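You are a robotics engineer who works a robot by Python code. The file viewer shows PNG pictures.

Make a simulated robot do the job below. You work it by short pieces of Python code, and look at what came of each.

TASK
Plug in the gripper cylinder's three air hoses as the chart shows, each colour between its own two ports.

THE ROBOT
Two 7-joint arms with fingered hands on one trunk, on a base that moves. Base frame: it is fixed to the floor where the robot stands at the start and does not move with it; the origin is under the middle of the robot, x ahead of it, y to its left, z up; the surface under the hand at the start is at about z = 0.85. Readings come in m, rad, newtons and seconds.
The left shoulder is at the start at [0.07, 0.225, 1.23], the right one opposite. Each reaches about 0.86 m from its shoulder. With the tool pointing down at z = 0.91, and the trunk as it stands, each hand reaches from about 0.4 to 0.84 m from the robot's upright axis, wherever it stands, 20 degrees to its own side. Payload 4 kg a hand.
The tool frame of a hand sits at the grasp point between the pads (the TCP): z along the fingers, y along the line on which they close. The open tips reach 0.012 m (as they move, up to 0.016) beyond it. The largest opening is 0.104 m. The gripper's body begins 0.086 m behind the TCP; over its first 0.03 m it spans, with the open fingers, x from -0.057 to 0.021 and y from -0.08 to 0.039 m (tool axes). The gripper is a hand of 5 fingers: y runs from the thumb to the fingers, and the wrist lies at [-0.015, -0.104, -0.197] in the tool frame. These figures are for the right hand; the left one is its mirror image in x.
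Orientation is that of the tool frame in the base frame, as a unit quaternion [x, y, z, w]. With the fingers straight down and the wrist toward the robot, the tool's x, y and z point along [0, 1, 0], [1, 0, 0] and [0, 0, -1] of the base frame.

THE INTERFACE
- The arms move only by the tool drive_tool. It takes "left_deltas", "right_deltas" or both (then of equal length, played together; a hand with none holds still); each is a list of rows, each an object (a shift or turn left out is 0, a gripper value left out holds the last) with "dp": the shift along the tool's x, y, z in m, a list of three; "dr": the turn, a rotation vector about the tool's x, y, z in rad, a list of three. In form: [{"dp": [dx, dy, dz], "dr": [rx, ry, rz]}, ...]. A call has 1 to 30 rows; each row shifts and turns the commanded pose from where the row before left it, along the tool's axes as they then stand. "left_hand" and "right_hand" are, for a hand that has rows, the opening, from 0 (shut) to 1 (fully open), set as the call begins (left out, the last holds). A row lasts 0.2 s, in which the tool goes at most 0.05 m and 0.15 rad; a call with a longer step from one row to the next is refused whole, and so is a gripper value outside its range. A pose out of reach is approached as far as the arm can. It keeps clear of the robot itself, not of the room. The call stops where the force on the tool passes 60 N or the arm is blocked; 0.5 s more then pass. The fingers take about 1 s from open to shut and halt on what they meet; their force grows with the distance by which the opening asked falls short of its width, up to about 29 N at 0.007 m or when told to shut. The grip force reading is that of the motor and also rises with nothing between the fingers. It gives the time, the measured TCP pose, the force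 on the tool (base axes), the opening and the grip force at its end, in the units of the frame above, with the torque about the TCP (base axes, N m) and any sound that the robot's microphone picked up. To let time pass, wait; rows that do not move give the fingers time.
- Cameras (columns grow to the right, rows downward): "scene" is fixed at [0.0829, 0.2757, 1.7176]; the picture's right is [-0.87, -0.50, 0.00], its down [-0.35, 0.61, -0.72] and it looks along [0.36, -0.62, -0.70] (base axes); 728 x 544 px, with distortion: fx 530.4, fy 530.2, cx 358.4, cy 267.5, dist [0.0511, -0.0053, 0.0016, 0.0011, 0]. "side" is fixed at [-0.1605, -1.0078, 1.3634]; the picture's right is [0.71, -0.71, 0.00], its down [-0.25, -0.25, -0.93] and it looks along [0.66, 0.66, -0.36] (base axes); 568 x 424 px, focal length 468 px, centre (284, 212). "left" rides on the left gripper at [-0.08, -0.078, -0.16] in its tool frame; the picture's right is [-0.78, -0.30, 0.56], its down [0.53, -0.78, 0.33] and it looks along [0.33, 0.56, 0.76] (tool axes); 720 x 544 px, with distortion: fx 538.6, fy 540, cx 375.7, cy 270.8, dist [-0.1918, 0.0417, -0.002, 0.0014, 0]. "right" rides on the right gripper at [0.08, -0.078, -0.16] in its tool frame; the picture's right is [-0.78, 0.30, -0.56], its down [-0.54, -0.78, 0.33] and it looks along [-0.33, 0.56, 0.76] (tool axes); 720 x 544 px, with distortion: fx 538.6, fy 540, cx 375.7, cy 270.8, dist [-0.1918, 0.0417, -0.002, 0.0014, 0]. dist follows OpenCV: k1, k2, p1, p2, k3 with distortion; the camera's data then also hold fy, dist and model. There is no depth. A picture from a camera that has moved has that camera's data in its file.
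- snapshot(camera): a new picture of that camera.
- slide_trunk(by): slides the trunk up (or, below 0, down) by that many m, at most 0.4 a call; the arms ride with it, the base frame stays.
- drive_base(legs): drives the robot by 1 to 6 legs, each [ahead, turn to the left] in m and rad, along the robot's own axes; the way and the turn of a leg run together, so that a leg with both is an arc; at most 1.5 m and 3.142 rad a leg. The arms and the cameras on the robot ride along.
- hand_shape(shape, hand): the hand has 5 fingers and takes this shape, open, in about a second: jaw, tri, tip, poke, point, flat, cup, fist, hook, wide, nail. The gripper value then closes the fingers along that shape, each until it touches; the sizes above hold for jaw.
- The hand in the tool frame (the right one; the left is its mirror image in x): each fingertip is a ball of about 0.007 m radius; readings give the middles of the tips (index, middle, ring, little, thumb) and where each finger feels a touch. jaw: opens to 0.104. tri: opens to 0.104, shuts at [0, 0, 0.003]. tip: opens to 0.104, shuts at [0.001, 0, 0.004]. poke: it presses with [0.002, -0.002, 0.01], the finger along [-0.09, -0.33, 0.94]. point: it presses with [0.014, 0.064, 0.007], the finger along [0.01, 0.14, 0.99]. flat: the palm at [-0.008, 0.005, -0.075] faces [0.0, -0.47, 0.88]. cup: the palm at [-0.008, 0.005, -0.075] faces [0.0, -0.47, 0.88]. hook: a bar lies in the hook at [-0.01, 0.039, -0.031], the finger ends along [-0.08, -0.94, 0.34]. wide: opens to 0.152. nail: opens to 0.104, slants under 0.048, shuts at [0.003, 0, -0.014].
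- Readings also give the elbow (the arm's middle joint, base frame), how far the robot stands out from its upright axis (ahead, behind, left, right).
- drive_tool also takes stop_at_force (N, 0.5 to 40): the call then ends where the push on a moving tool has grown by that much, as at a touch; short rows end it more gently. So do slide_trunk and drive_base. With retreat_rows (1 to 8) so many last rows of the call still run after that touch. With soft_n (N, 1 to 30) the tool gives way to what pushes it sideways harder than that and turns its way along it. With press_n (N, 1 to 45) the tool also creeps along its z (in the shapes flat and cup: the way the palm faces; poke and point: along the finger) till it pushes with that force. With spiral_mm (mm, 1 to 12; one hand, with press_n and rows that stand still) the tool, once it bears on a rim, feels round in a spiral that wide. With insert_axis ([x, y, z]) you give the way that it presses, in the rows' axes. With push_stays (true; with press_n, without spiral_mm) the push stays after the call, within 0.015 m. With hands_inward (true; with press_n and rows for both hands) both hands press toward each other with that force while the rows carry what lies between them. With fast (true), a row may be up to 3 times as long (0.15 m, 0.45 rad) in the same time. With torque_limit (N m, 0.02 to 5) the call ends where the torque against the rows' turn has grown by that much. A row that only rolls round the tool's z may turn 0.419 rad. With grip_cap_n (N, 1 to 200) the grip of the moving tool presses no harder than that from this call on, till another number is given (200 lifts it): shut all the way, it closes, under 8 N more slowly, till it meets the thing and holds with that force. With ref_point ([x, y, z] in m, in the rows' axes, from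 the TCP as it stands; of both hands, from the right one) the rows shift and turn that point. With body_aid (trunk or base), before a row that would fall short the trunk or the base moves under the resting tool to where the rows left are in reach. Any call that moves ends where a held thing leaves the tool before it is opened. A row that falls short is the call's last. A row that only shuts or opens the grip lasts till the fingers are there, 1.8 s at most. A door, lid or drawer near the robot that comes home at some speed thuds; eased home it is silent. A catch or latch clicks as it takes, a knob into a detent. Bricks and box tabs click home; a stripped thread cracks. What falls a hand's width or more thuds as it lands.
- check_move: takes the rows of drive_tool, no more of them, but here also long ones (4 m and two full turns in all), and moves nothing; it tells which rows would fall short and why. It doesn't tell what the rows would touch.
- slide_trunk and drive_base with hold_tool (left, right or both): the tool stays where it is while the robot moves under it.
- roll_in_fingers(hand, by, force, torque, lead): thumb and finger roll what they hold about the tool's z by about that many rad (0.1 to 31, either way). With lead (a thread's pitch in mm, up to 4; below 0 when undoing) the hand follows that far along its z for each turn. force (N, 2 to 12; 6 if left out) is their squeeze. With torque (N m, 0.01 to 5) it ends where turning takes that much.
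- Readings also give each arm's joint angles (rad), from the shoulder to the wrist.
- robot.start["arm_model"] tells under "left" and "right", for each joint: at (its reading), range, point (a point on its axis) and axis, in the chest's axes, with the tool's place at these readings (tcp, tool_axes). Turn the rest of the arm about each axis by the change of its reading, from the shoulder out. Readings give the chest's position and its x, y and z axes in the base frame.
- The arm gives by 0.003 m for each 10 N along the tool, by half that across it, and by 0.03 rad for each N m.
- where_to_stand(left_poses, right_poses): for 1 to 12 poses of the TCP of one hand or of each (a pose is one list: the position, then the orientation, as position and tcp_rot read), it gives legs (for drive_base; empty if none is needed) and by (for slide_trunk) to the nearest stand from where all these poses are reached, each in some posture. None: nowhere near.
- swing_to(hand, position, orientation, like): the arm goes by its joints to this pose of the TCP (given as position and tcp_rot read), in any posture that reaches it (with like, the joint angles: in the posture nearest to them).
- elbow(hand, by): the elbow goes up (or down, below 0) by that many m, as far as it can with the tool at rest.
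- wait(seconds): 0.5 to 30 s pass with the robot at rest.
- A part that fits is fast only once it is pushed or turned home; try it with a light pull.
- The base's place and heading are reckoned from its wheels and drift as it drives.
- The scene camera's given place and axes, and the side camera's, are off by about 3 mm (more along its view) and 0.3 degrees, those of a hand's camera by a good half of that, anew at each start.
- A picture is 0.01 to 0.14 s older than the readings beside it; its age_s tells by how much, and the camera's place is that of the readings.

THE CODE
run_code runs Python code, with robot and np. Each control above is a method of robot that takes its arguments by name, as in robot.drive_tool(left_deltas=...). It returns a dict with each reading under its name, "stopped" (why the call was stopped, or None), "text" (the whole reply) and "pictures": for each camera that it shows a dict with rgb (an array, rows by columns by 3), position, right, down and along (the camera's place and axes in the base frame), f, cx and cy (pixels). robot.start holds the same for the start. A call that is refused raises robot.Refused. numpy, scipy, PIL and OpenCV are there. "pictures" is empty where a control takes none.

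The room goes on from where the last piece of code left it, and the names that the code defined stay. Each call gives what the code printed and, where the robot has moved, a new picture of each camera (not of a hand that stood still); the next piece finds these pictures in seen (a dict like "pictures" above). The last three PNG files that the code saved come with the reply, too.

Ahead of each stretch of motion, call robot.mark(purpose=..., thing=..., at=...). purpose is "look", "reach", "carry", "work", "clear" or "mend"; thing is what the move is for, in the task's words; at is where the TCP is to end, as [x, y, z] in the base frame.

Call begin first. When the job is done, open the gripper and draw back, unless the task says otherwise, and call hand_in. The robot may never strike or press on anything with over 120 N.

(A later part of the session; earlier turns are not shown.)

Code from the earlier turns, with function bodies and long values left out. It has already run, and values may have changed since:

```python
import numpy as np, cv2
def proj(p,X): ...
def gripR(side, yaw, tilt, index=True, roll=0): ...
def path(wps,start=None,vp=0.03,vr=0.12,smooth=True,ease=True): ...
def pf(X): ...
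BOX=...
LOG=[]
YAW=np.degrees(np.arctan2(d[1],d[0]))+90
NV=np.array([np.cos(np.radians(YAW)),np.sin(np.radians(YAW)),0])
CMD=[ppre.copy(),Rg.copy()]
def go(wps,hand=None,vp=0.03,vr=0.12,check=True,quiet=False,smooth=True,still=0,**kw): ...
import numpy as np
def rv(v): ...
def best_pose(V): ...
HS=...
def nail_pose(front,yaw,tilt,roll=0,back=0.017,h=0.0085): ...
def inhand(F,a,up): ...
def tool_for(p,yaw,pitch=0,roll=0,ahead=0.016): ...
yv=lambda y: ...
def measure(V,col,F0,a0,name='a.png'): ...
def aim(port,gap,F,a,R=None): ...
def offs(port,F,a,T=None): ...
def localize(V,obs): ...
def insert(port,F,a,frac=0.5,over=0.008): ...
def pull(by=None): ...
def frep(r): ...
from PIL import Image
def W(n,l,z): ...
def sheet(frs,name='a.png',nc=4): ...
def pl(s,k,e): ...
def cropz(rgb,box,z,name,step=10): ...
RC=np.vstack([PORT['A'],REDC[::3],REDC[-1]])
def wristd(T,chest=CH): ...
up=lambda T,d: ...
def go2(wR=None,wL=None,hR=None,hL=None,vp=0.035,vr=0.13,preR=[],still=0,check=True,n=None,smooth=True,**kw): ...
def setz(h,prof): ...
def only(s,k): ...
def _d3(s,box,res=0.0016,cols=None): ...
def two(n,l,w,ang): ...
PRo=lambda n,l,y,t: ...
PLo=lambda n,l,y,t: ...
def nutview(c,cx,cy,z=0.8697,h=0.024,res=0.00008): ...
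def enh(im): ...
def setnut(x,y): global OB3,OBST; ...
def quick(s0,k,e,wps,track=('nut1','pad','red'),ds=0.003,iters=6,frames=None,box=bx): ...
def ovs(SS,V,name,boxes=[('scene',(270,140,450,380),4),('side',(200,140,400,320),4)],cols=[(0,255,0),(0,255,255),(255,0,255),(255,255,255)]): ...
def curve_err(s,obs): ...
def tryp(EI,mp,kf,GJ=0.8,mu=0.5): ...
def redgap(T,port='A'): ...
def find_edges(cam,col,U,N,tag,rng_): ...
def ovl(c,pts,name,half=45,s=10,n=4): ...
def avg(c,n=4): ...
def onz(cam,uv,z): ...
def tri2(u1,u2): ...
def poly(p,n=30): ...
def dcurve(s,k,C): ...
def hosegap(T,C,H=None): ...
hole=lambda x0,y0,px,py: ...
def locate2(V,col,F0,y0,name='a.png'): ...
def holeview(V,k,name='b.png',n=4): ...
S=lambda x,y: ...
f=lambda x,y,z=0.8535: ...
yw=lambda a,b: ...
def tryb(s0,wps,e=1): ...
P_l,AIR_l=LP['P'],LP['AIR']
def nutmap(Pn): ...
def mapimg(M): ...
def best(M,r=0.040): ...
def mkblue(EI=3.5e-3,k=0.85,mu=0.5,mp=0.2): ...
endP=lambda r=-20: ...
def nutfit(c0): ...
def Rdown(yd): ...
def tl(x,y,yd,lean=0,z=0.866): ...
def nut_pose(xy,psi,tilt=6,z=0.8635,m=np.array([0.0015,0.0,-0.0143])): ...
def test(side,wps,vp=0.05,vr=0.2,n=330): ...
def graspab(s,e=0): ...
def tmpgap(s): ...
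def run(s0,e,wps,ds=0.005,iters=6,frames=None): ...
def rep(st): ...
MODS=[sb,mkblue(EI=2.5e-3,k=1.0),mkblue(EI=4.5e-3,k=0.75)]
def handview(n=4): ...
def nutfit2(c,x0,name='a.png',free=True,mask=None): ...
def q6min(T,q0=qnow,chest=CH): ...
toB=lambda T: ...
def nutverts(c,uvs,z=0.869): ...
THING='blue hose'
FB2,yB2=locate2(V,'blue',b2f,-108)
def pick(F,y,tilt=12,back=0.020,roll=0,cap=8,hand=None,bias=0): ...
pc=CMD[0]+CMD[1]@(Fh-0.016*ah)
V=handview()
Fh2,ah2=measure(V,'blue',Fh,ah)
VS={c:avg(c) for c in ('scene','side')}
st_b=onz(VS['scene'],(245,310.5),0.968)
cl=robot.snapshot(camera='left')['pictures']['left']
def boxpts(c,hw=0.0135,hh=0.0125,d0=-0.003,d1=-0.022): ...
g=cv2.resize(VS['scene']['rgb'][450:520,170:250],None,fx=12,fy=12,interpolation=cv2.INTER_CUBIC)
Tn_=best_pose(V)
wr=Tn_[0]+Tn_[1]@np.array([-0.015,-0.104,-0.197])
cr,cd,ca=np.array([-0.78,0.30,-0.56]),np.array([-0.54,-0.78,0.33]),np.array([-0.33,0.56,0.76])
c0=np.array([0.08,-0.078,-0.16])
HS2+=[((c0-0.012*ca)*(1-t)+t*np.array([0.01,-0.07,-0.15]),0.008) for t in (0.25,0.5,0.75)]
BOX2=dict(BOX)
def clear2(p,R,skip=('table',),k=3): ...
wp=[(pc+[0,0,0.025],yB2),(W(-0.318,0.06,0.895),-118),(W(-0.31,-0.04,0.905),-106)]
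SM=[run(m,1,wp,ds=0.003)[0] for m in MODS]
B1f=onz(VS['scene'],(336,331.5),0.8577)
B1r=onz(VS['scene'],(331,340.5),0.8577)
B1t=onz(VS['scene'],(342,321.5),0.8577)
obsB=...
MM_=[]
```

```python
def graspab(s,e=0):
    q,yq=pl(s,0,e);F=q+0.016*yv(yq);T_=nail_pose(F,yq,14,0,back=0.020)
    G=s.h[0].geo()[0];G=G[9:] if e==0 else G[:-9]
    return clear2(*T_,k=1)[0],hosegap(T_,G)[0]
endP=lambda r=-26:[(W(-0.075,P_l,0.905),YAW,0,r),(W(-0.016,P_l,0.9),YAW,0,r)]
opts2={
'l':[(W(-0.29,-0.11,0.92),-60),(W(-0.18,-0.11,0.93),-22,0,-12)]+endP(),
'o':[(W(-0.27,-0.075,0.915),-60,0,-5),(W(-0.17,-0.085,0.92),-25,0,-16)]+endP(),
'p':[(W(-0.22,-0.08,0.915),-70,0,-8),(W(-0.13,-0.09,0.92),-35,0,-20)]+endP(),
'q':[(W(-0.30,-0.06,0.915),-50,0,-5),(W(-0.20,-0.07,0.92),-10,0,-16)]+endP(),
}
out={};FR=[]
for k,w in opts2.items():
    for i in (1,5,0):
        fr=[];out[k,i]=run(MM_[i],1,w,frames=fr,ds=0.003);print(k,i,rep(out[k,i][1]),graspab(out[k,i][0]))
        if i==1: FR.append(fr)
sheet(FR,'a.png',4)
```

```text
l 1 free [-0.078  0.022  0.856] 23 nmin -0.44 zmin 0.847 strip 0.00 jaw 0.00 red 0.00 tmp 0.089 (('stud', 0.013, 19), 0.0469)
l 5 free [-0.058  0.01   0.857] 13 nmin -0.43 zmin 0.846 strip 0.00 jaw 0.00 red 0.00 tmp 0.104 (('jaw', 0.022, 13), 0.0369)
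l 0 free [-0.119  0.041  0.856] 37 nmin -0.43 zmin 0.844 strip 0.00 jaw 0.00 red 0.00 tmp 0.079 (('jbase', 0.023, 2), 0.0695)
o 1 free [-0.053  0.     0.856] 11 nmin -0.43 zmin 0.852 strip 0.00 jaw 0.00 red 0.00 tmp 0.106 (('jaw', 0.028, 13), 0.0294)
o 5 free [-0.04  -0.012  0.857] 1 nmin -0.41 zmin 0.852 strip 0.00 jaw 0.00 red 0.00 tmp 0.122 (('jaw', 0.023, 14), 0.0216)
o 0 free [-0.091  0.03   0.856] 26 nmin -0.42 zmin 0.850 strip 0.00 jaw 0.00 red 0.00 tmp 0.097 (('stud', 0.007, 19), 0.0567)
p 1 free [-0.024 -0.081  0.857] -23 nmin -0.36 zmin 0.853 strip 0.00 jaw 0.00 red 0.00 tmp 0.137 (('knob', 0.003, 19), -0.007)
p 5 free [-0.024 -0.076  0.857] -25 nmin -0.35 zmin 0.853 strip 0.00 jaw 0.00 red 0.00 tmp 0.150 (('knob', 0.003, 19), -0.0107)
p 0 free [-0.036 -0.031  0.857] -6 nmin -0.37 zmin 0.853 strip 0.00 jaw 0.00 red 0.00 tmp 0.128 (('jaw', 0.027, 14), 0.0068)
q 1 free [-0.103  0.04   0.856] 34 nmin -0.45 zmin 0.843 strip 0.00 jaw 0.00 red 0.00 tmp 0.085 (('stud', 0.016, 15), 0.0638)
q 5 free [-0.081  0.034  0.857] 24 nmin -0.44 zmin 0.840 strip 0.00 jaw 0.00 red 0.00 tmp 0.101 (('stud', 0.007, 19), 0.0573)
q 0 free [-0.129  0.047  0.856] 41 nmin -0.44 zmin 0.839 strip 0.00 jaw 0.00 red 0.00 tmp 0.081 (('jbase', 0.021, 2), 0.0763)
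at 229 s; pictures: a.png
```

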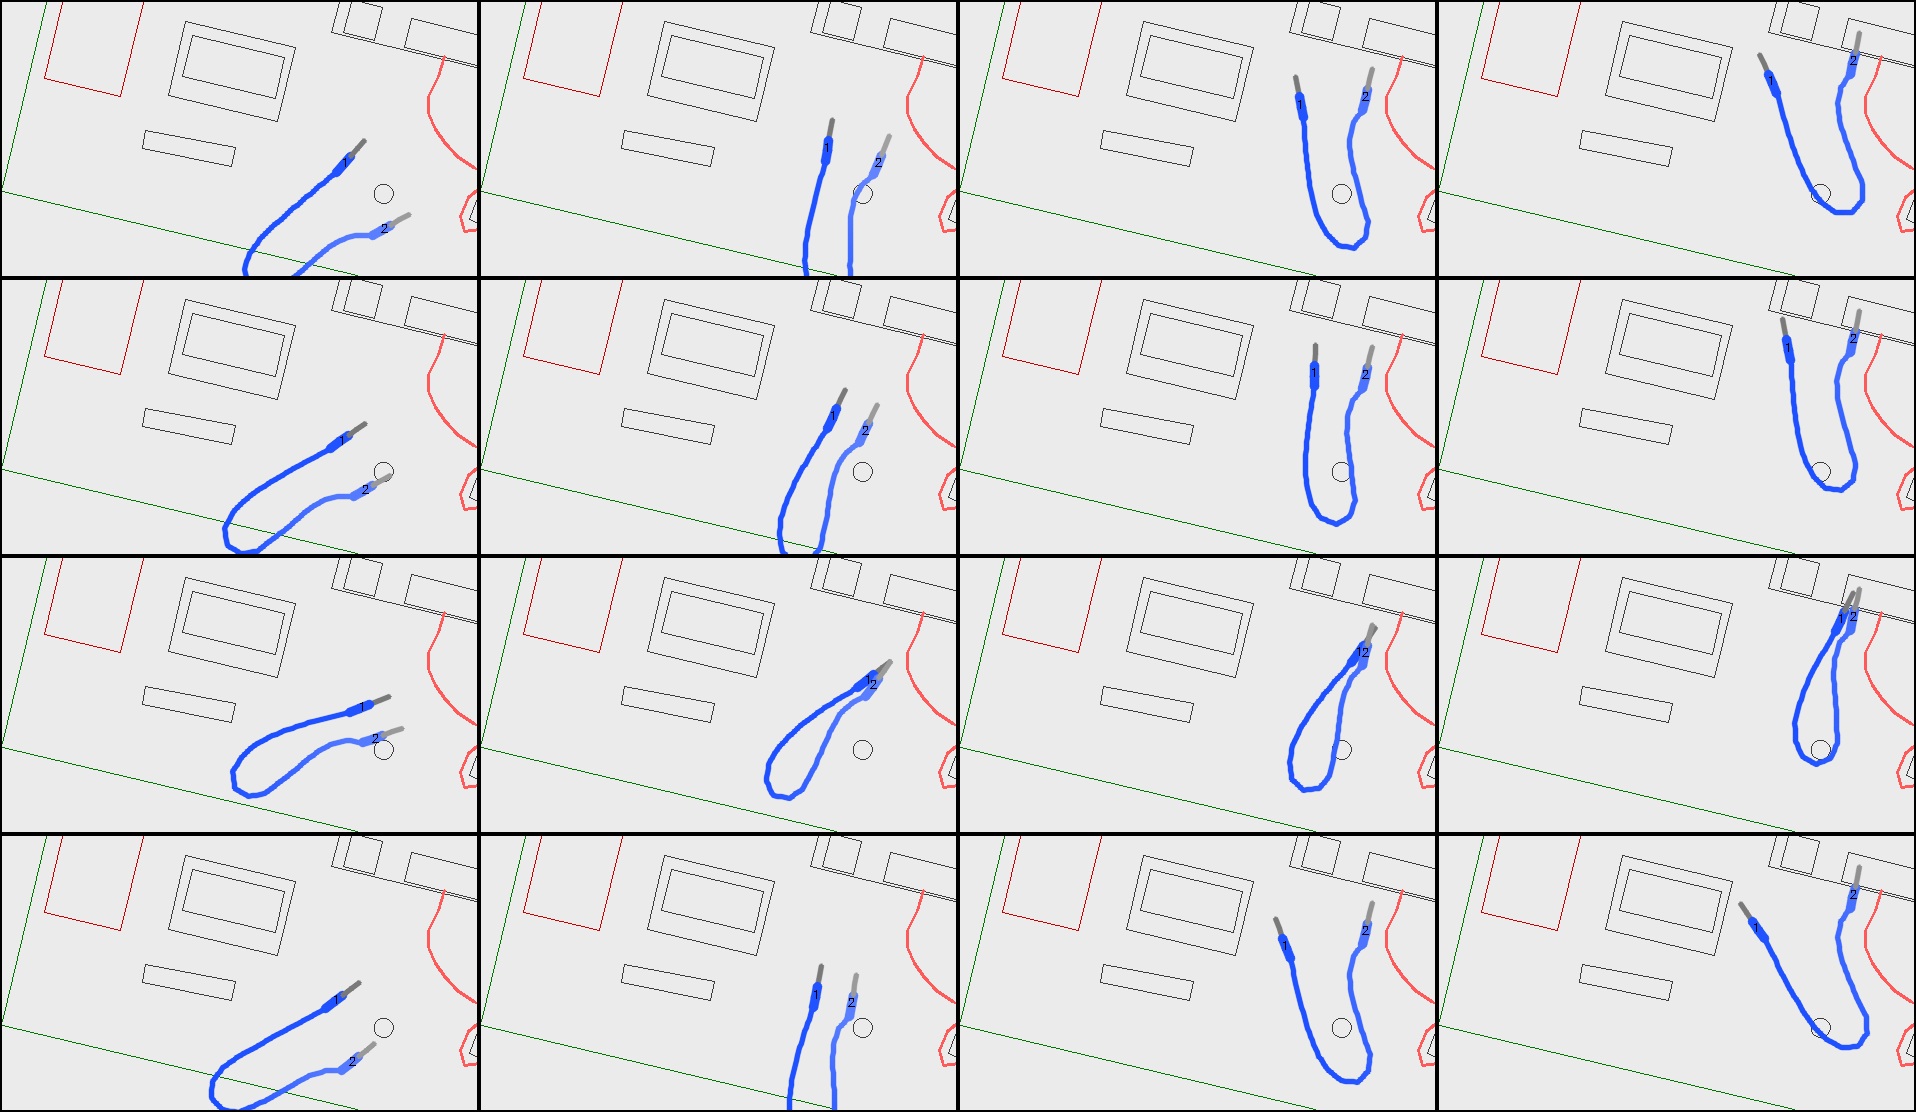

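```python
HOLD=inhand(Fh2,ah2,CMD[1].T@np.array([0,0,1.]))
wp2=[(W(-0.283,-0.095,0.915),-60,0,-3),(W(-0.178,-0.10,0.925),-23,0,-15),(W(-0.075,P_l,0.903),YAW,0,-26)]
for i in (1,5,0):
    o_=run(MM_[i],1,wp2+endP()[1:],ds=0.003);print(rep(o_[1]),graspab(o_[0]))
w=[tool_for(*a) for a in wp2]
for T_ in path(w,start=CMD,vp=0.03,vr=0.15): print(pf(T_[0])[0].round(3),clear2(*T_,k=2),hosegap(T_,RC),q6min(T_))
robot.mark(purpose='carry',thing=THING,at=[float(x) for x in w[-1][0]])
r=go2(wR=w,vp=0.018,vr=0.09)
V=handview();Fh3,ah3=measure(V,'blue',Fh2,ah2);o=holeview(V,'P');offs('P',Fh3,ah3)
```

```text
free [-0.069  0.016  0.856] 19 nmin -0.44 zmin 0.849 strip 0.00 jaw 0.00 red 0.00 tmp 0.096 (('stud', 0.026, 19), 0.0413)
free [-0.051  0.003  0.857] 9 nmin -0.42 zmin 0.849 strip 0.00 jaw 0.00 red 0.00 tmp 0.112 (('jaw', 0.023, 13), 0.0318)
free [-0.11   0.039  0.856] 34 nmin -0.43 zmin 0.846 strip 0.00 jaw 0.00 red 0.00 tmp 0.086 (('stud', 0.02, 15), 0.0664)
[-0.308 -0.04   0.891] [('jaw', 0.115, 14), ('stud', 0.12, 14)] (0.1757, 2) 1.57
[-0.304 -0.05   0.893] [('jaw', 0.115, 14), ('stud', 0.119, 14)] (0.1707, 2) 1.62
[-0.3   -0.061  0.895] [('jaw', 0.116, 14), ('stud', 0.12, 14)] (0.1664, 2) 1.67
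[-0.296 -0.071  0.897] [('jaw', 0.119, 14), ('stud', 0.123, 14)] (0.1614, 1) 1.72
[-0.292 -0.081  0.899] [('jaw', 0.124, 14), ('stud', 0.128, 14)] (0.1487, 5) 1.73
[-0.285 -0.09   0.9  ] [('jaw', 0.127, 14), ('stud', 0.132, 14)] (0.1348, 5) 1.78
[-0.268 -0.094  0.903] [('jaw', 0.118, 14), ('stud', 0.122, 14)] (0.1236, 5) 1.81
[-0.246 -0.096  0.905] [('jaw', 0.106, 14), ('stud', 0.109, 14)] (0.1154, 5) 1.84
[-0.224 -0.099  0.907] [('jaw', 0.096, 14), ('stud', 0.098, 14)] (0.1112, 1) 1.84
[-0.202 -0.101  0.909] [('jaw', 0.088, 14), ('stud', 0.089, 14)] (0.0922, 5) 1.88
[-0.178 -0.103  0.909] [('jaw', 0.076, 14), ('stud', 0.077, 14)] (0.0731, 5) 1.87
[-0.151 -0.104  0.904] [('jaw', 0.054, 14), ('stud', 0.056, 14)] (0.053, 1) 1.87
[-0.123 -0.104  0.899] [('jaw', 0.033, 14), ('stud', 0.034, 14)] (0.0343, 1) 1.87
[-0.095 -0.105  0.893] [('jaw', 0.015, 14), ('stud', 0.018, 14)] (0.018, 1) 1.86
[-0.081 -0.105  0.89 ] [('jaw', 0.008, 14), ('stud', 0.013, 14)] (0.0112, 1) 1.86
right [0.562, -0.4146, 0.8882] err mm [-0.4 -0.6 -2. ] rot [0. 8. 0.] F [0.4, -0.6, -0.3] nail 0.0097 q [1.85, 0.534, -2.37, 1.443, -1.873, 1.887, -0.44] elbow [0.3545, -0.3783, 1.1812]
left [0.4228, 0.169, 0.9989] err mm [ 2.8 -1.  -1.1] rot [-3.  3. -8.] F [-0.5, 0.3, 0.5] tip 0.0463 q [1.267, 1.133, -0.92, 2.382, 1.325, -1.403, 1.038] elbow [0.2223, 0.5154, 1.0765]
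rows 24 stopped None t 233.9 [] [-0.0014, -0.0004, 1.1141]
F [ 0.0237 -0.0016 -0.0107] tip [ 0.0503 -0.003  -0.0065] pinch [ 0.005  -0.0007 -0.0137] tilt 9.0 yaw -2.9
F [ 0.0237 -0.0016 -0.0106] tip [ 0.0502 -0.0029 -0.0064] pinch [ 0.0049 -0.0006 -0.0136] tilt 9.1 yaw -2.9
   res {np.str_('bs'): (-0.11, 20), np.str_('fr'): (0.15, 10), np.str_('ps'): (0.18, 18), np.str_('rr'): (0.02, 14)} cost 11.7 {}
origin 205 253
F [ 0.0238 -0.0017 -0.0108] tip [ 0.0503 -0.0031 -0.0066] pinch [ 0.005  -0.0007 -0.0137] tilt 9.0 yaw -2.9
P [150.9529 262.9646] 125 237 best-cmd [-0.   0.3 -2.3]
tip n,l,z mm [-29.5  -1.    3.5] dir l,z deg [-1.   0.6]
at 234 s; pictures: scene, right, side, a.png, b.png
```

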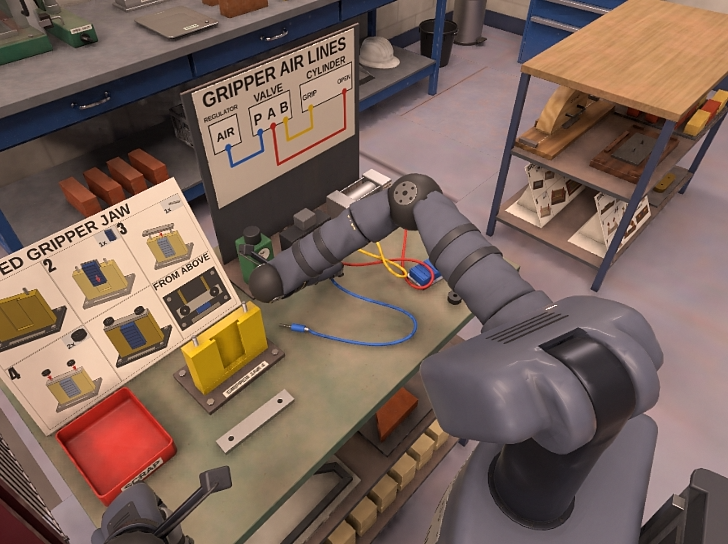

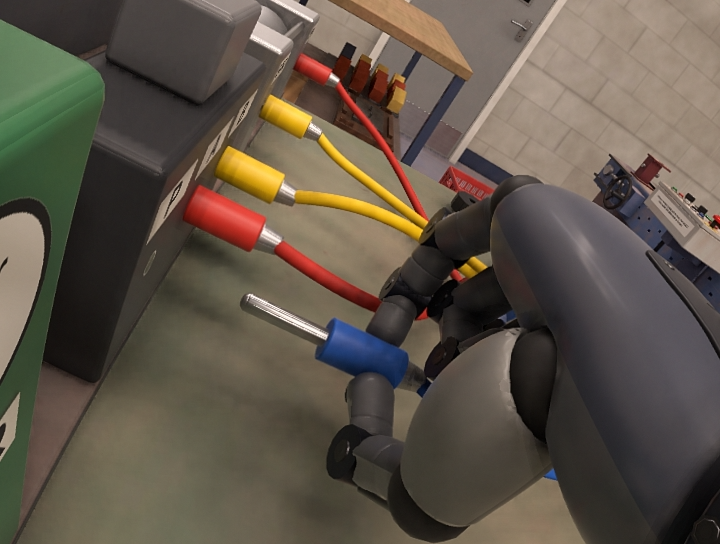

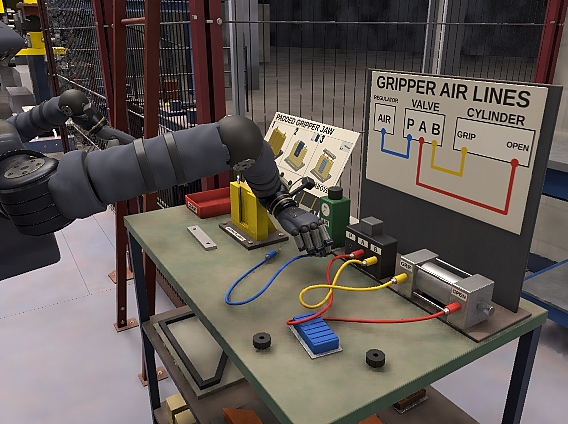

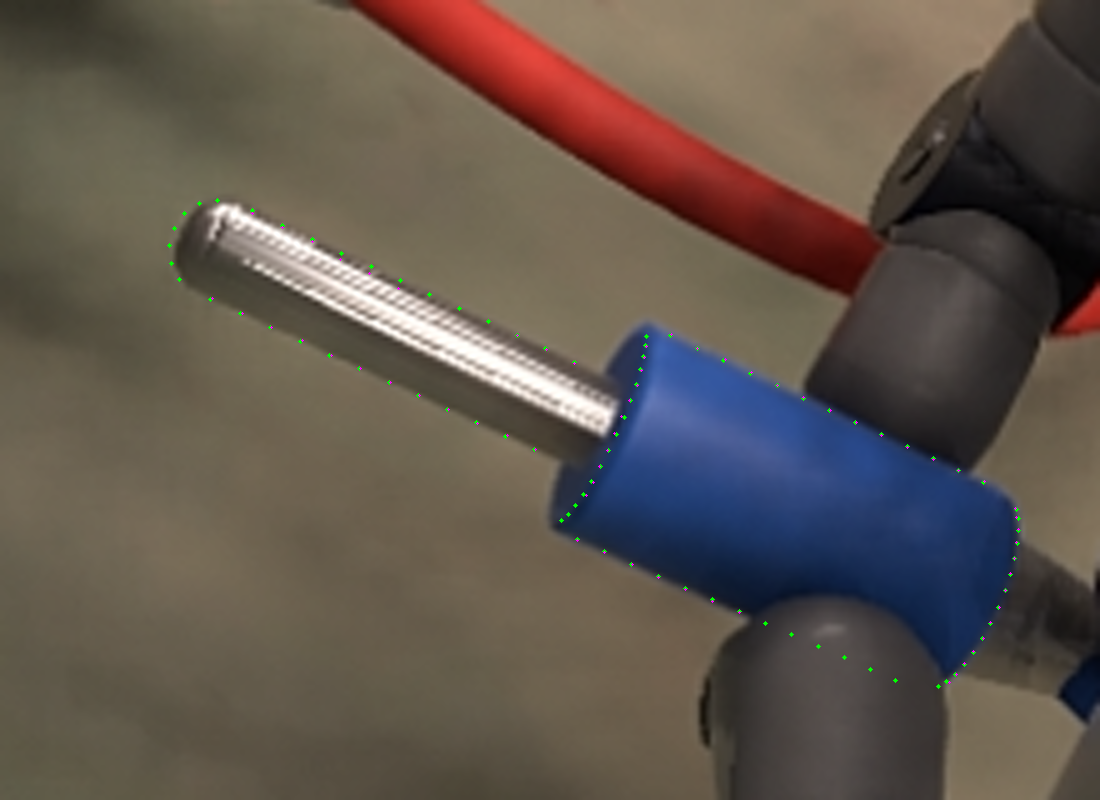

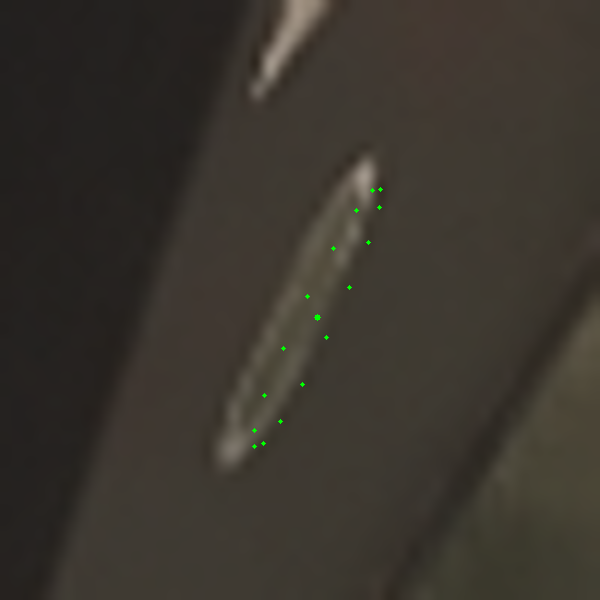

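```python
localize(V,[('P',hole(*o,298,313),0.5)])
offs('P',Fh3,ah3)
Th=aim('P',-0.034,Fh3,ah3);print('home',clear2(*Th,k=4),redgap(Th,'A'))
Ta=aim('P',0.007,Fh3,ah3)
robot.mark(purpose='carry',thing=THING,at=[float(x) for x in Ta[0]])
r=go([Ta],vp=0.006,vr=0.04,quiet=True);frep(r)
V=handview();Fh4,ah4=measure(V,'blue',Fh3,ah3);o=holeview(V,'P');offs('P',Fh4,ah4)
```

```text
shift mm [-0.5 -0.   0.  -0.  -0.  -0. ] vs cmd [-0.5  0.2 -1.5]
tip n,l,z mm [-29.9  -0.9   1.6] dir l,z deg [-1.   0.1]
home [('reg', 0.006, 4), ('valve', 0.009, 0), ('knob', 0.016, 34), ('sol', 0.018, 1)] (0.0074, 5)
F n,l,z [-0.5 -0.3 -0.4] torque [0.01, 0.0, -0.04] err mm [-0.5  0.5  1.8] grip 7.1 None []
F [ 0.0241 -0.001  -0.0109] tip [ 0.0507 -0.0015 -0.007 ] pinch [ 0.0053 -0.0006 -0.0136] tilt 8.3 yaw -1.2
F [ 0.0239 -0.0008 -0.0105] tip [ 0.0505 -0.0014 -0.0065] pinch [ 0.0051 -0.0005 -0.0134] tilt 8.6 yaw -1.1
   res {np.str_('bs'): (-0.1, 20), np.str_('fr'): (0.09, 11), np.str_('ps'): (0.09, 14), np.str_('rr'): (0.03, 14)} cost 12.9 {}
origin 205 251
F [ 0.024  -0.0009 -0.0108] tip [ 0.0506 -0.0015 -0.0068] pinch [ 0.0052 -0.0005 -0.0135] tilt 8.5 yaw -1.1
P [217.3345 290.2676] 192 265 best-cmd [-0.1  0.9  1.1]
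tip n,l,z mm [-6.8 -1.4  1. ] dir l,z deg [-1.4  1.2]
at 235 s; pictures: scene, right, side, a.png, b.png
```

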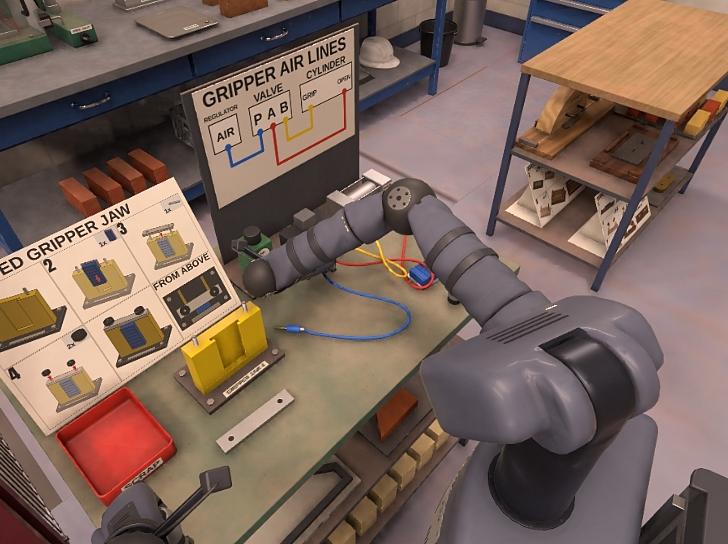

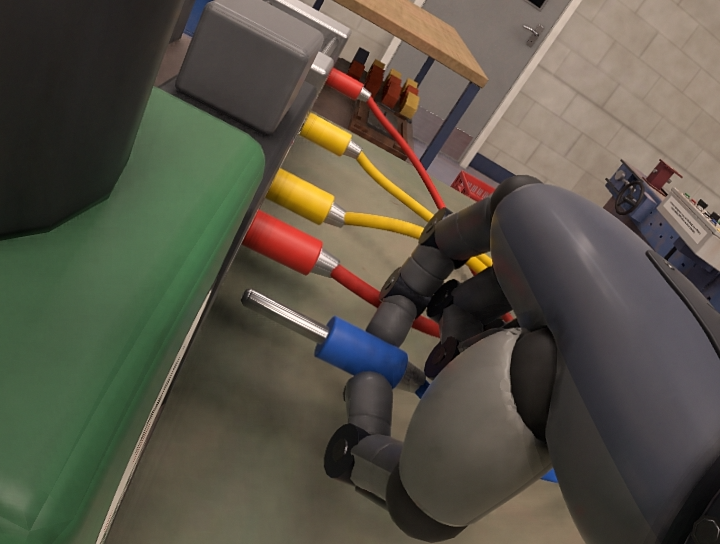

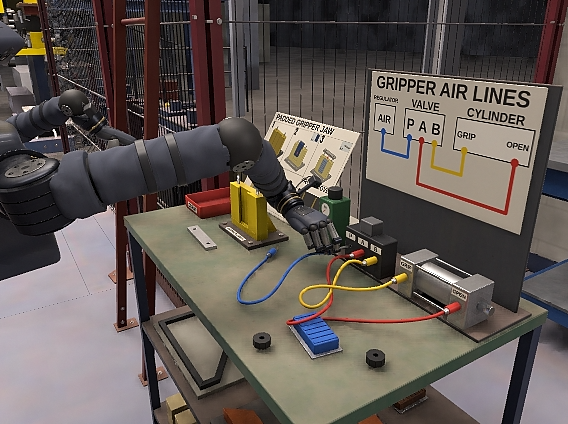

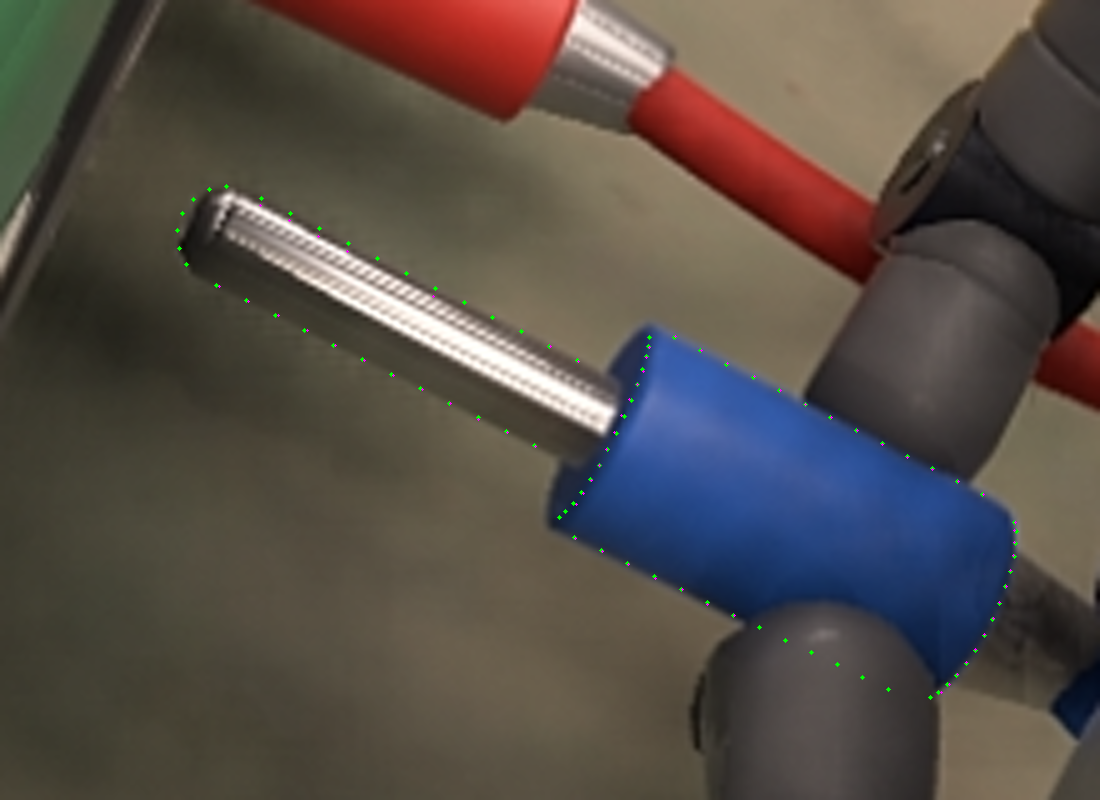

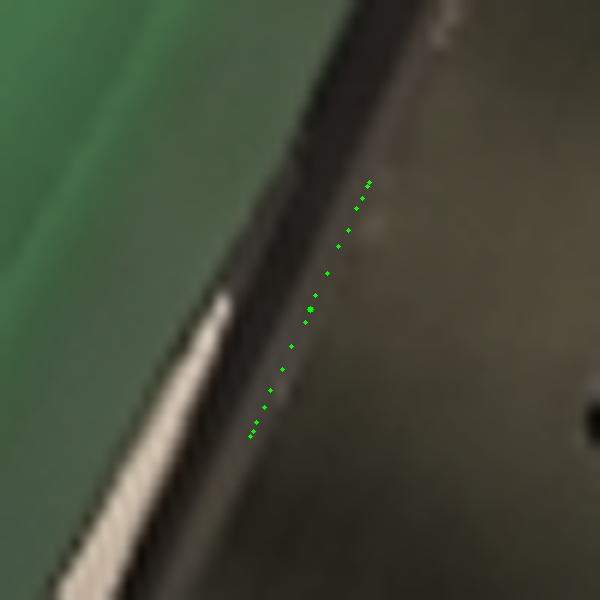

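```python
T=best_pose(V);CMD[:]=[CMD[0]+0.45*(T[0]-CMD[0]),T[1]]
offs('P',Fh4,ah4)
pv=Fh4-0.019*ah4;Rz=rv(np.array([0,0,np.radians(0.4)]));Fi,ai=pv+Rz@(Fh4-pv),Rz@ah4
ok=insert('P',Fi,ai,frac=0.7,over=0.009)
print(ok);frep(LOG[-1]);print(LOG[-1].get('right_touch'))
```

```text
tip n,l,z mm [-7.1 -1.3  1.9] dir l,z deg [-1.6  1.7]
stage 1 None depth 0.0101 [-1.8, 1.0, -1.1] 6.7
stage 2 None depth 0.0327 [-12.8, 4.0, 0.9] 28.8 ['heard: snap']
True
F n,l,z [-13.4   1.    0.9] torque [-0.02, -0.24, 0.01] err mm [-6.2  0.8  0.4] grip 28.8 None ['heard: snap']
[[0.0032, 0.007, -0.0141], None, None, None, [0.0004, -0.0072, -0.016]]
at 241 s; pictures: scene, right, side
```

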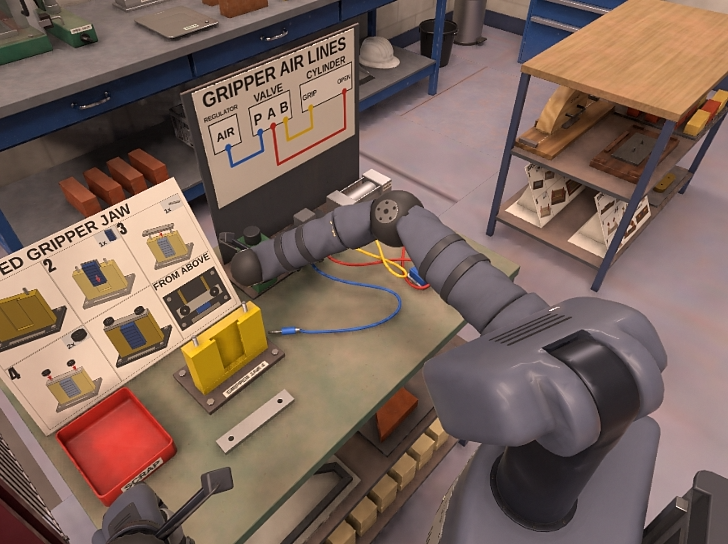

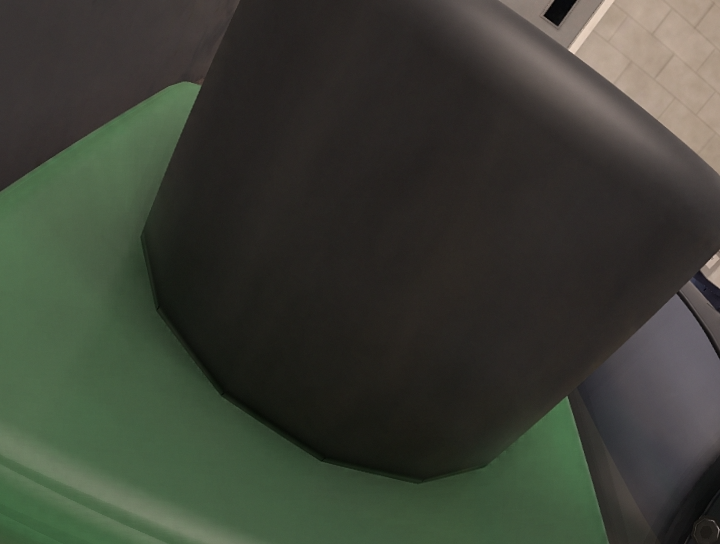

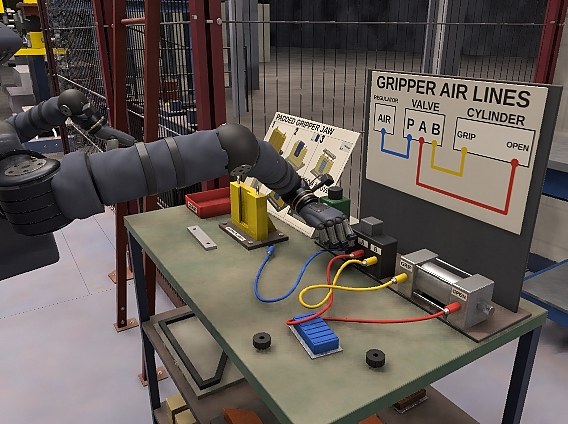

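```python
r=pull(0.0098);frep(r)
VS={c:avg(c) for c in ('scene','side')}
cropz(VS['scene']['rgb'],(230,270,410,380),8,'a.png');cropz(VS['side']['rgb'],(220,215,340,310),10,'b.png')
```

```text
pull N 3.4 hand ahead of cmd mm 0.6 None
F n,l,z [ 3.4 -1.   0.8] torque [0.01, 0.06, -0.05] err mm [ 0.6  1.  -1.2] grip 29.3 None []
at 243 s; pictures: scene, side, a.png, b.png
```

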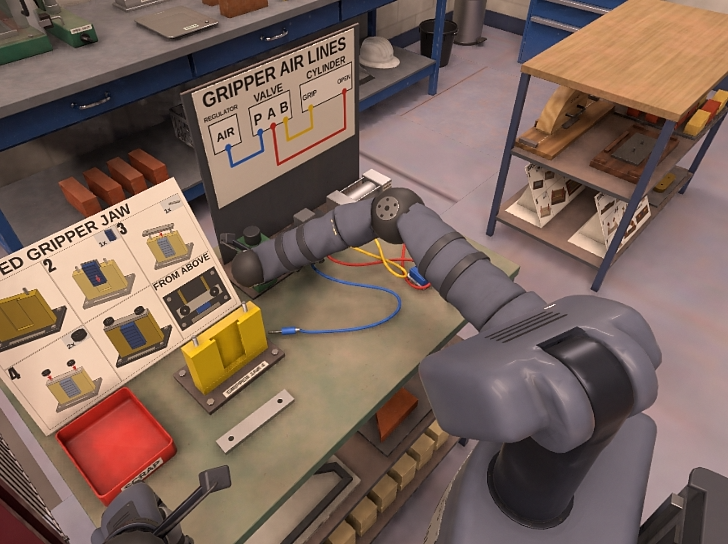

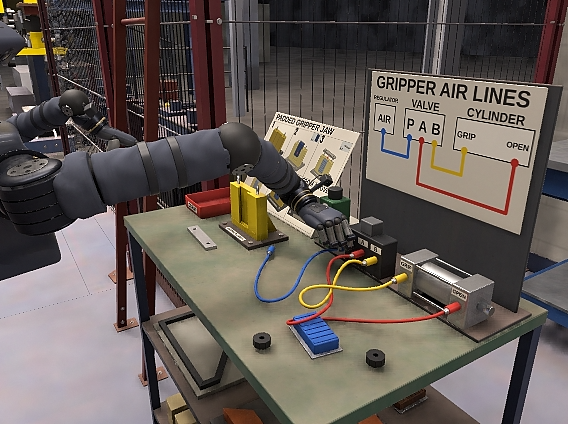

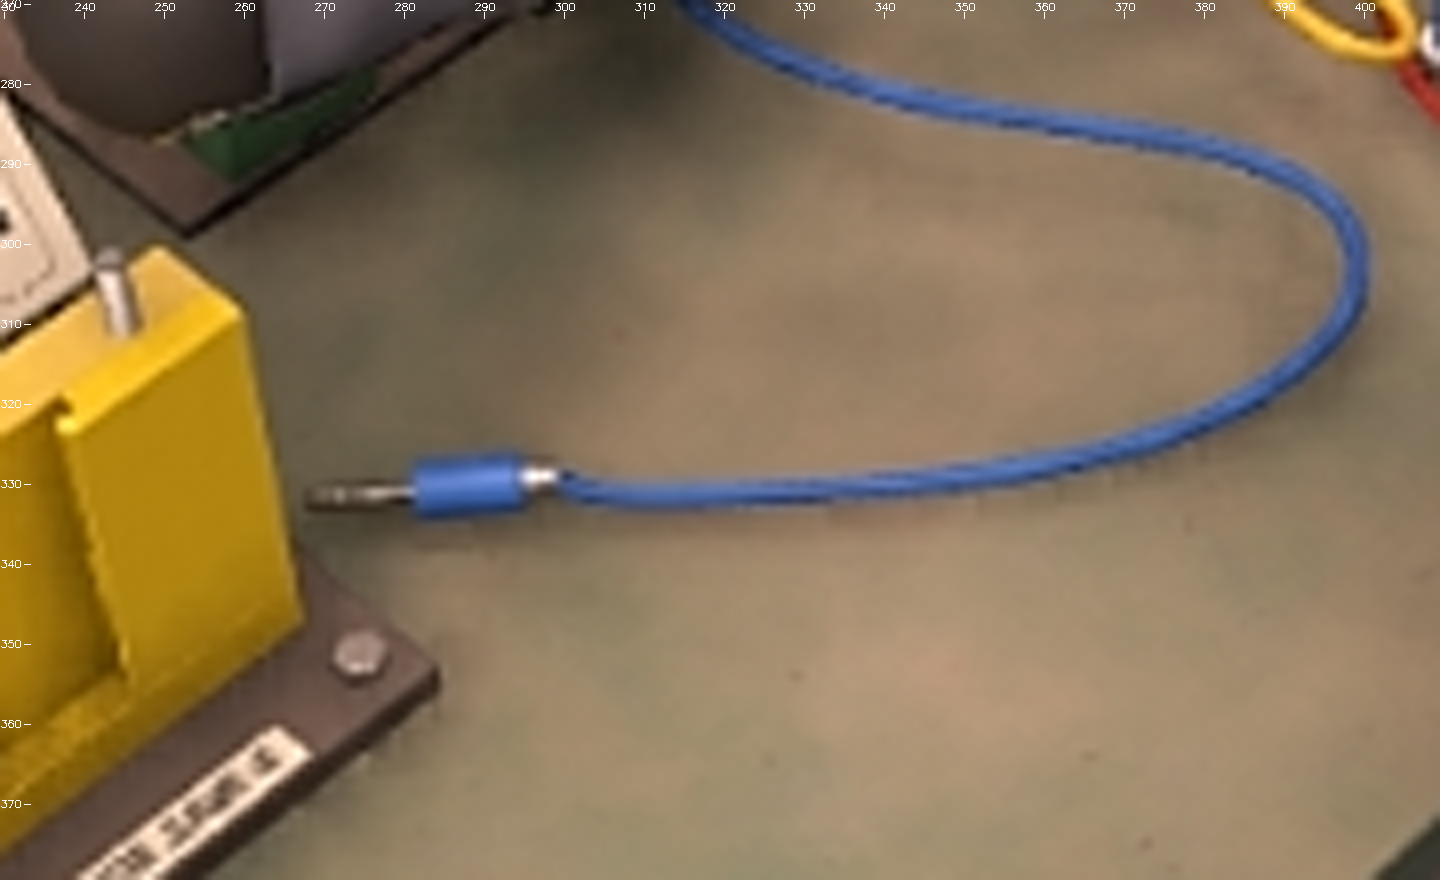

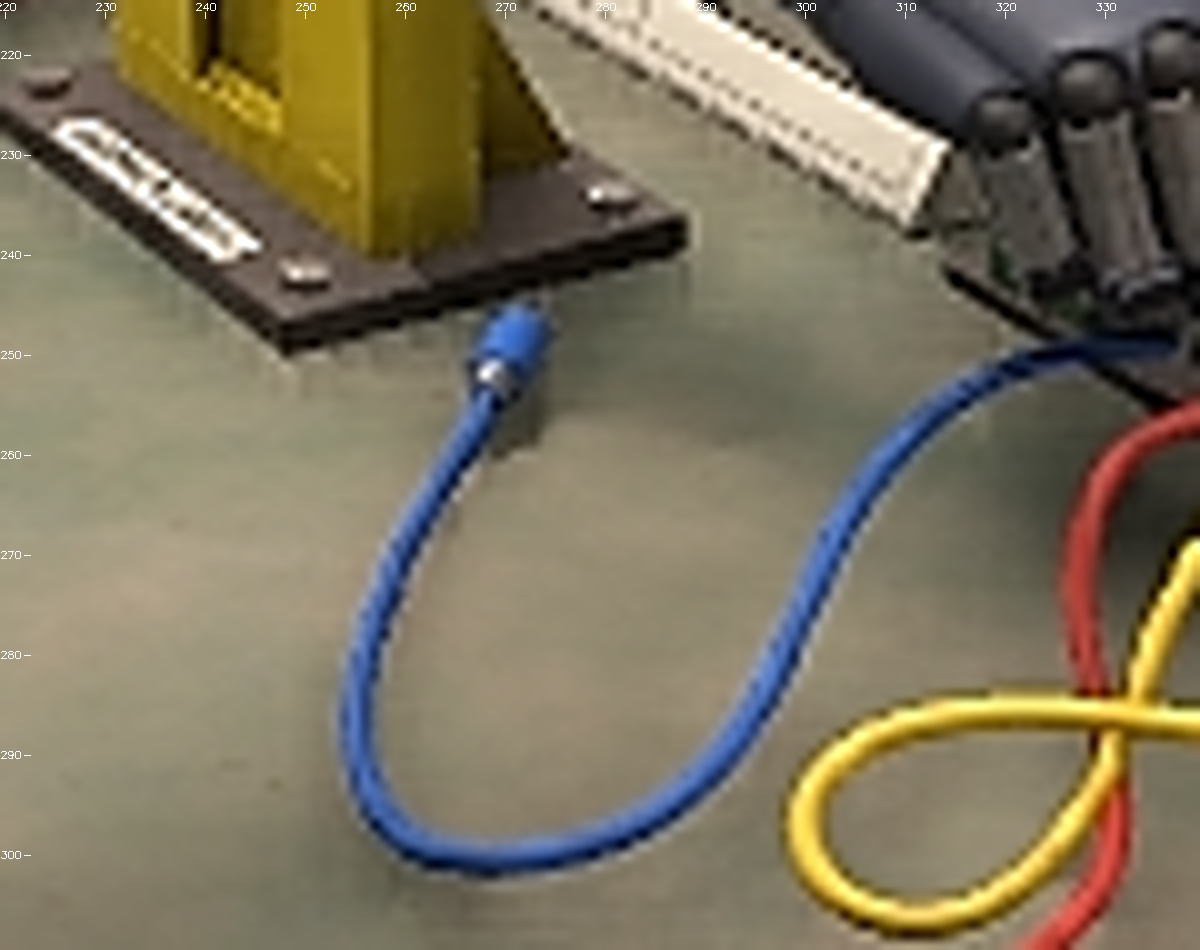

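```python
f=lambda u,z=0.8577:onz(VS['scene'],u,z)
B1f,B1r,B1t=f((281,330.7)),f((294.8,329.6)),f((267.5,331.7));yB1=yw(B1r,B1t);print(pf(B1f),pf(B1r),pf(B1t),yB1,np.linalg.norm(B1t-B1r))
print('ferrule',pf(tri2((297,329),(269,251.8))[0]),tri2((297,329),(269,251.8))[1])
sc_=np.array([(700,10),(780,60),(880,95),(1000,115),(1120,130),(1240,155),(1320,195),(1355,255),(1345,320),(1290,375),(1200,420),(1080,458),(940,480),(780,490),(640,493),(570,483)])/8+[230,270]-0.5
sd_=np.array([(1150,343),(1050,352),(970,388),(900,445),(845,525),(810,600),(770,685),(720,765),(660,820),(570,852),(480,860),(410,843),(368,790),(353,720),(365,640),(400,560),(445,475),(488,400)])/10+[220,215]-0.5
def match(sc_,sd_,n=25):
    A_=poly(sc_,n);B_=poly(sd_,200);D=np.array([[tri2(a,b)[1] for b in B_] for a in A_]);C=D.copy()
    for i in range(1,n):
        for j in range(200): C[i,j]=D[i,j]+min(C[i-1,k]+2e-5*abs(j-k-8) for k in range(max(0,j-30),j+1))
    j=C[-1].argmin();J=[j]
    for i in range(n-1,0,-1): j=min(range(max(0,j-30),j+1),key=lambda k:C[i-1,k]+2e-5*abs(j-k-8));J.append(j)
    return np.array([tri2(a,B_[j])[0] for a,j in zip(A_,J[::-1])])
BC=match(sc_,sd_);print(pf(BC).round(3))
BCf=np.vstack([W(0,P_l,0.9),W(-0.04,P_l,0.9),BC])
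for t_,r_ in ((14,0),(10,0),(20,0),(26,0)):
    T_=nail_pose(B1f,yB1,t_,r_,back=0.020);print(t_,r_,clear2(*T_,k=4),hosegap(T_,BCf[:14]),clear2(*up(T_,0.04),k=2),q6min(T_),round(wristd(T_),3))
```

```text
[[-0.1135  0.0622  0.8577]] [[-0.1322  0.0408  0.8577]] [[-0.0951  0.0828  0.8577]] 35.308188602195216 0.05605164445924107
ferrule [[-0.1367  0.0386  0.8622]] 0.0009636386385346268
[[-0.072 -0.083  0.898]
 [-0.09  -0.086  0.895]
 [-0.108 -0.092  0.892]
 [-0.124 -0.101  0.889]
 [-0.138 -0.112  0.885]
 [-0.152 -0.123  0.883]
 [-0.166 -0.135  0.881]
 [-0.18  -0.147  0.878]
 [-0.195 -0.157  0.875]
 [-0.211 -0.166  0.872]
 [-0.229 -0.167  0.869]
 [-0.247 -0.157  0.866]
 [-0.256 -0.14   0.861]
 [-0.257 -0.118  0.863]
 [-0.25  -0.101  0.859]
 [-0.243 -0.085  0.857]
 [-0.235 -0.07   0.856]
 [-0.225 -0.055  0.855]
 [-0.215 -0.041  0.855]
 [-0.203 -0.028  0.855]
 [-0.191 -0.015  0.854]
 [-0.18  -0.002  0.854]
 [-0.167  0.01   0.855]
 [-0.155  0.022  0.855]
 [-0.142  0.033  0.859]]
14 0 [('jbase', 0.012, 2), ('stud', 0.031, 15), ('jaw', 0.039, 2), ('reg', 0.084, 6)] (0.0759, 10) [('jaw', 0.039, 2), ('jbase', 0.041, 2)] 1.2 0.383
10 0 [('jbase', 0.012, 2), ('stud', 0.023, 15), ('jaw', 0.036, 17), ('reg', 0.082, 6)] (0.0766, 10) [('jaw', 0.037, 4), ('jbase', 0.041, 2)] 1.21 0.392
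20 0 [('jbase', 0.012, 2), ('jaw', 0.039, 2), ('stud', 0.043, 15), ('reg', 0.085, 6)] (0.0756, 10) [('jaw', 0.039, 2), ('jbase', 0.041, 2)] 1.16 0.37
26 0 [('jbase', 0.013, 2), ('jaw', 0.04, 2), ('stud', 0.057, 15), ('reg', 0.087, 6)] (0.076, 10) [('jaw', 0.04, 2), ('jbase', 0.04, 2)] 1.16 0.359
at 243 s; pictures: none, as the robot has not moved
```

```python
T0=(CMD[0]+0.002*NV,CMD[1]);zt=CMD[1][:,2]
B1f=B1f+0.002*yv(40);Tg=nail_pose(B1f,yB1,15,0,back=0.020)
w1=[(T0[0]-0.018*zt-0.012*NV+[0,0,0.004],T0[1]),(W(-0.06,-0.08,0.94),gripR('right',YAW+6,11,True,-14)),(W(-0.115,-0.02,0.925),gripR('right',22,15,True,-3)),up(Tg,0.04)]
for T_ in path(w1,start=T0,vp=0.012,vr=0.06): print(pf(T_[0])[0].round(3),clear2(*T_,k=3),redgap(T_,'A')[0],redgap(T_,'P')[0],hosegap(T_,BCf)[0])
print(test('right',w1+[Tg],vp=0.02,vr=0.1))
```

```text
[-0.024 -0.103  0.892] [('reg', 0.013, 4), ('valve', 0.016, 0), ('jaw', 0.019, 14)] 0.0122 0.0067 0.0105
[-0.03  -0.1    0.901] [('reg', 0.019, 4), ('jaw', 0.021, 14), ('valve', 0.023, 0)] 0.0219 0.0104 0.0142
[-0.037 -0.096  0.909] [('stud', 0.025, 14), ('reg', 0.026, 4), ('jaw', 0.027, 14)] 0.0307 0.0177 0.0194
[-0.042 -0.092  0.917] [('stud', 0.033, 14), ('reg', 0.035, 4), ('valve', 0.035, 1)] 0.039 0.0266 0.0249
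[-0.048 -0.088  0.924] [('valve', 0.041, 1), ('reg', 0.043, 4), ('sol', 0.046, 5)] 0.0473 0.0347 0.0318
[-0.054 -0.084  0.932] [('valve', 0.047, 1), ('reg', 0.051, 3), ('sol', 0.052, 5)] 0.0553 0.0431 0.0393
[-0.06  -0.08   0.938] [('valve', 0.054, 1), ('sol', 0.057, 5), ('reg', 0.059, 3)] 0.0623 0.0503 0.046
[-0.066 -0.074  0.938] [('valve', 0.058, 1), ('sol', 0.062, 5), ('reg', 0.067, 0)] 0.0658 0.0532 0.0475
[-0.071 -0.068  0.937] [('valve', 0.062, 5), ('sol', 0.067, 6), ('reg', 0.072, 0)] 0.0686 0.0553 0.0459
[-0.077 -0.061  0.935] [('valve', 0.065, 5), ('sol', 0.071, 6), ('reg', 0.078, 0)] 0.0721 0.0582 0.0445
[-0.083 -0.055  0.934] [('valve', 0.068, 5), ('sol', 0.075, 6), ('reg', 0.083, 1)] 0.076 0.0598 0.0439
[-0.089 -0.049  0.932] [('valve', 0.072, 5), ('sol', 0.08, 6), ('reg', 0.085, 1)] 0.0806 0.0619 0.0444
[-0.094 -0.043  0.931] [('valve', 0.075, 5), ('sol', 0.085, 6), ('reg', 0.087, 1)] 0.0855 0.0647 0.0455
[-0.1   -0.036  0.929] [('valve', 0.079, 5), ('reg', 0.088, 5), ('sol', 0.09, 6)] 0.0909 0.0682 0.0455
[-0.106 -0.03   0.928] [('valve', 0.083, 6), ('reg', 0.089, 5), ('jaw', 0.09, 3)] 0.0967 0.0724 0.0465
[-0.111 -0.024  0.926] [('valve', 0.086, 6), ('jaw', 0.087, 3), ('reg', 0.091, 5)] 0.1014 0.0771 0.0484
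[-0.115 -0.016  0.922] [('jaw', 0.083, 2), ('valve', 0.088, 6), ('reg', 0.09, 6)] 0.1054 0.0812 0.0506
[-0.117 -0.006  0.917] [('jaw', 0.075, 2), ('reg', 0.086, 6), ('stud', 0.086, 19)] 0.1096 0.0834 0.0538
[-0.118  0.004  0.911] [('jaw', 0.067, 2), ('stud', 0.08, 19), ('jbase', 0.082, 2)] 0.1147 0.0856 0.0566
[-0.12   0.014  0.905] [('jaw', 0.059, 2), ('jbase', 0.073, 2), ('stud', 0.075, 19)] 0.1209 0.0893 0.0495
[-0.121  0.024  0.899] [('jaw', 0.052, 2), ('jbase', 0.063, 2), ('stud', 0.071, 19)] 0.1279 0.0942 0.0437
[-0.122  0.034  0.893] [('jaw', 0.045, 2), ('jbase', 0.054, 2), ('stud', 0.067, 17)] 0.1357 0.1004 0.0398
[-0.124  0.044  0.887] [('jaw', 0.039, 2), ('jbase', 0.044, 2), ('stud', 0.061, 2)] 0.1441 0.1076 0.0381
[-0.124  0.049  0.884] [('jaw', 0.037, 2), ('jbase', 0.04, 2), ('stud', 0.058, 2)] 0.1486 0.1115 0.0382
16 rows: every row is in reach
at 243 s; pictures: scene, side
```

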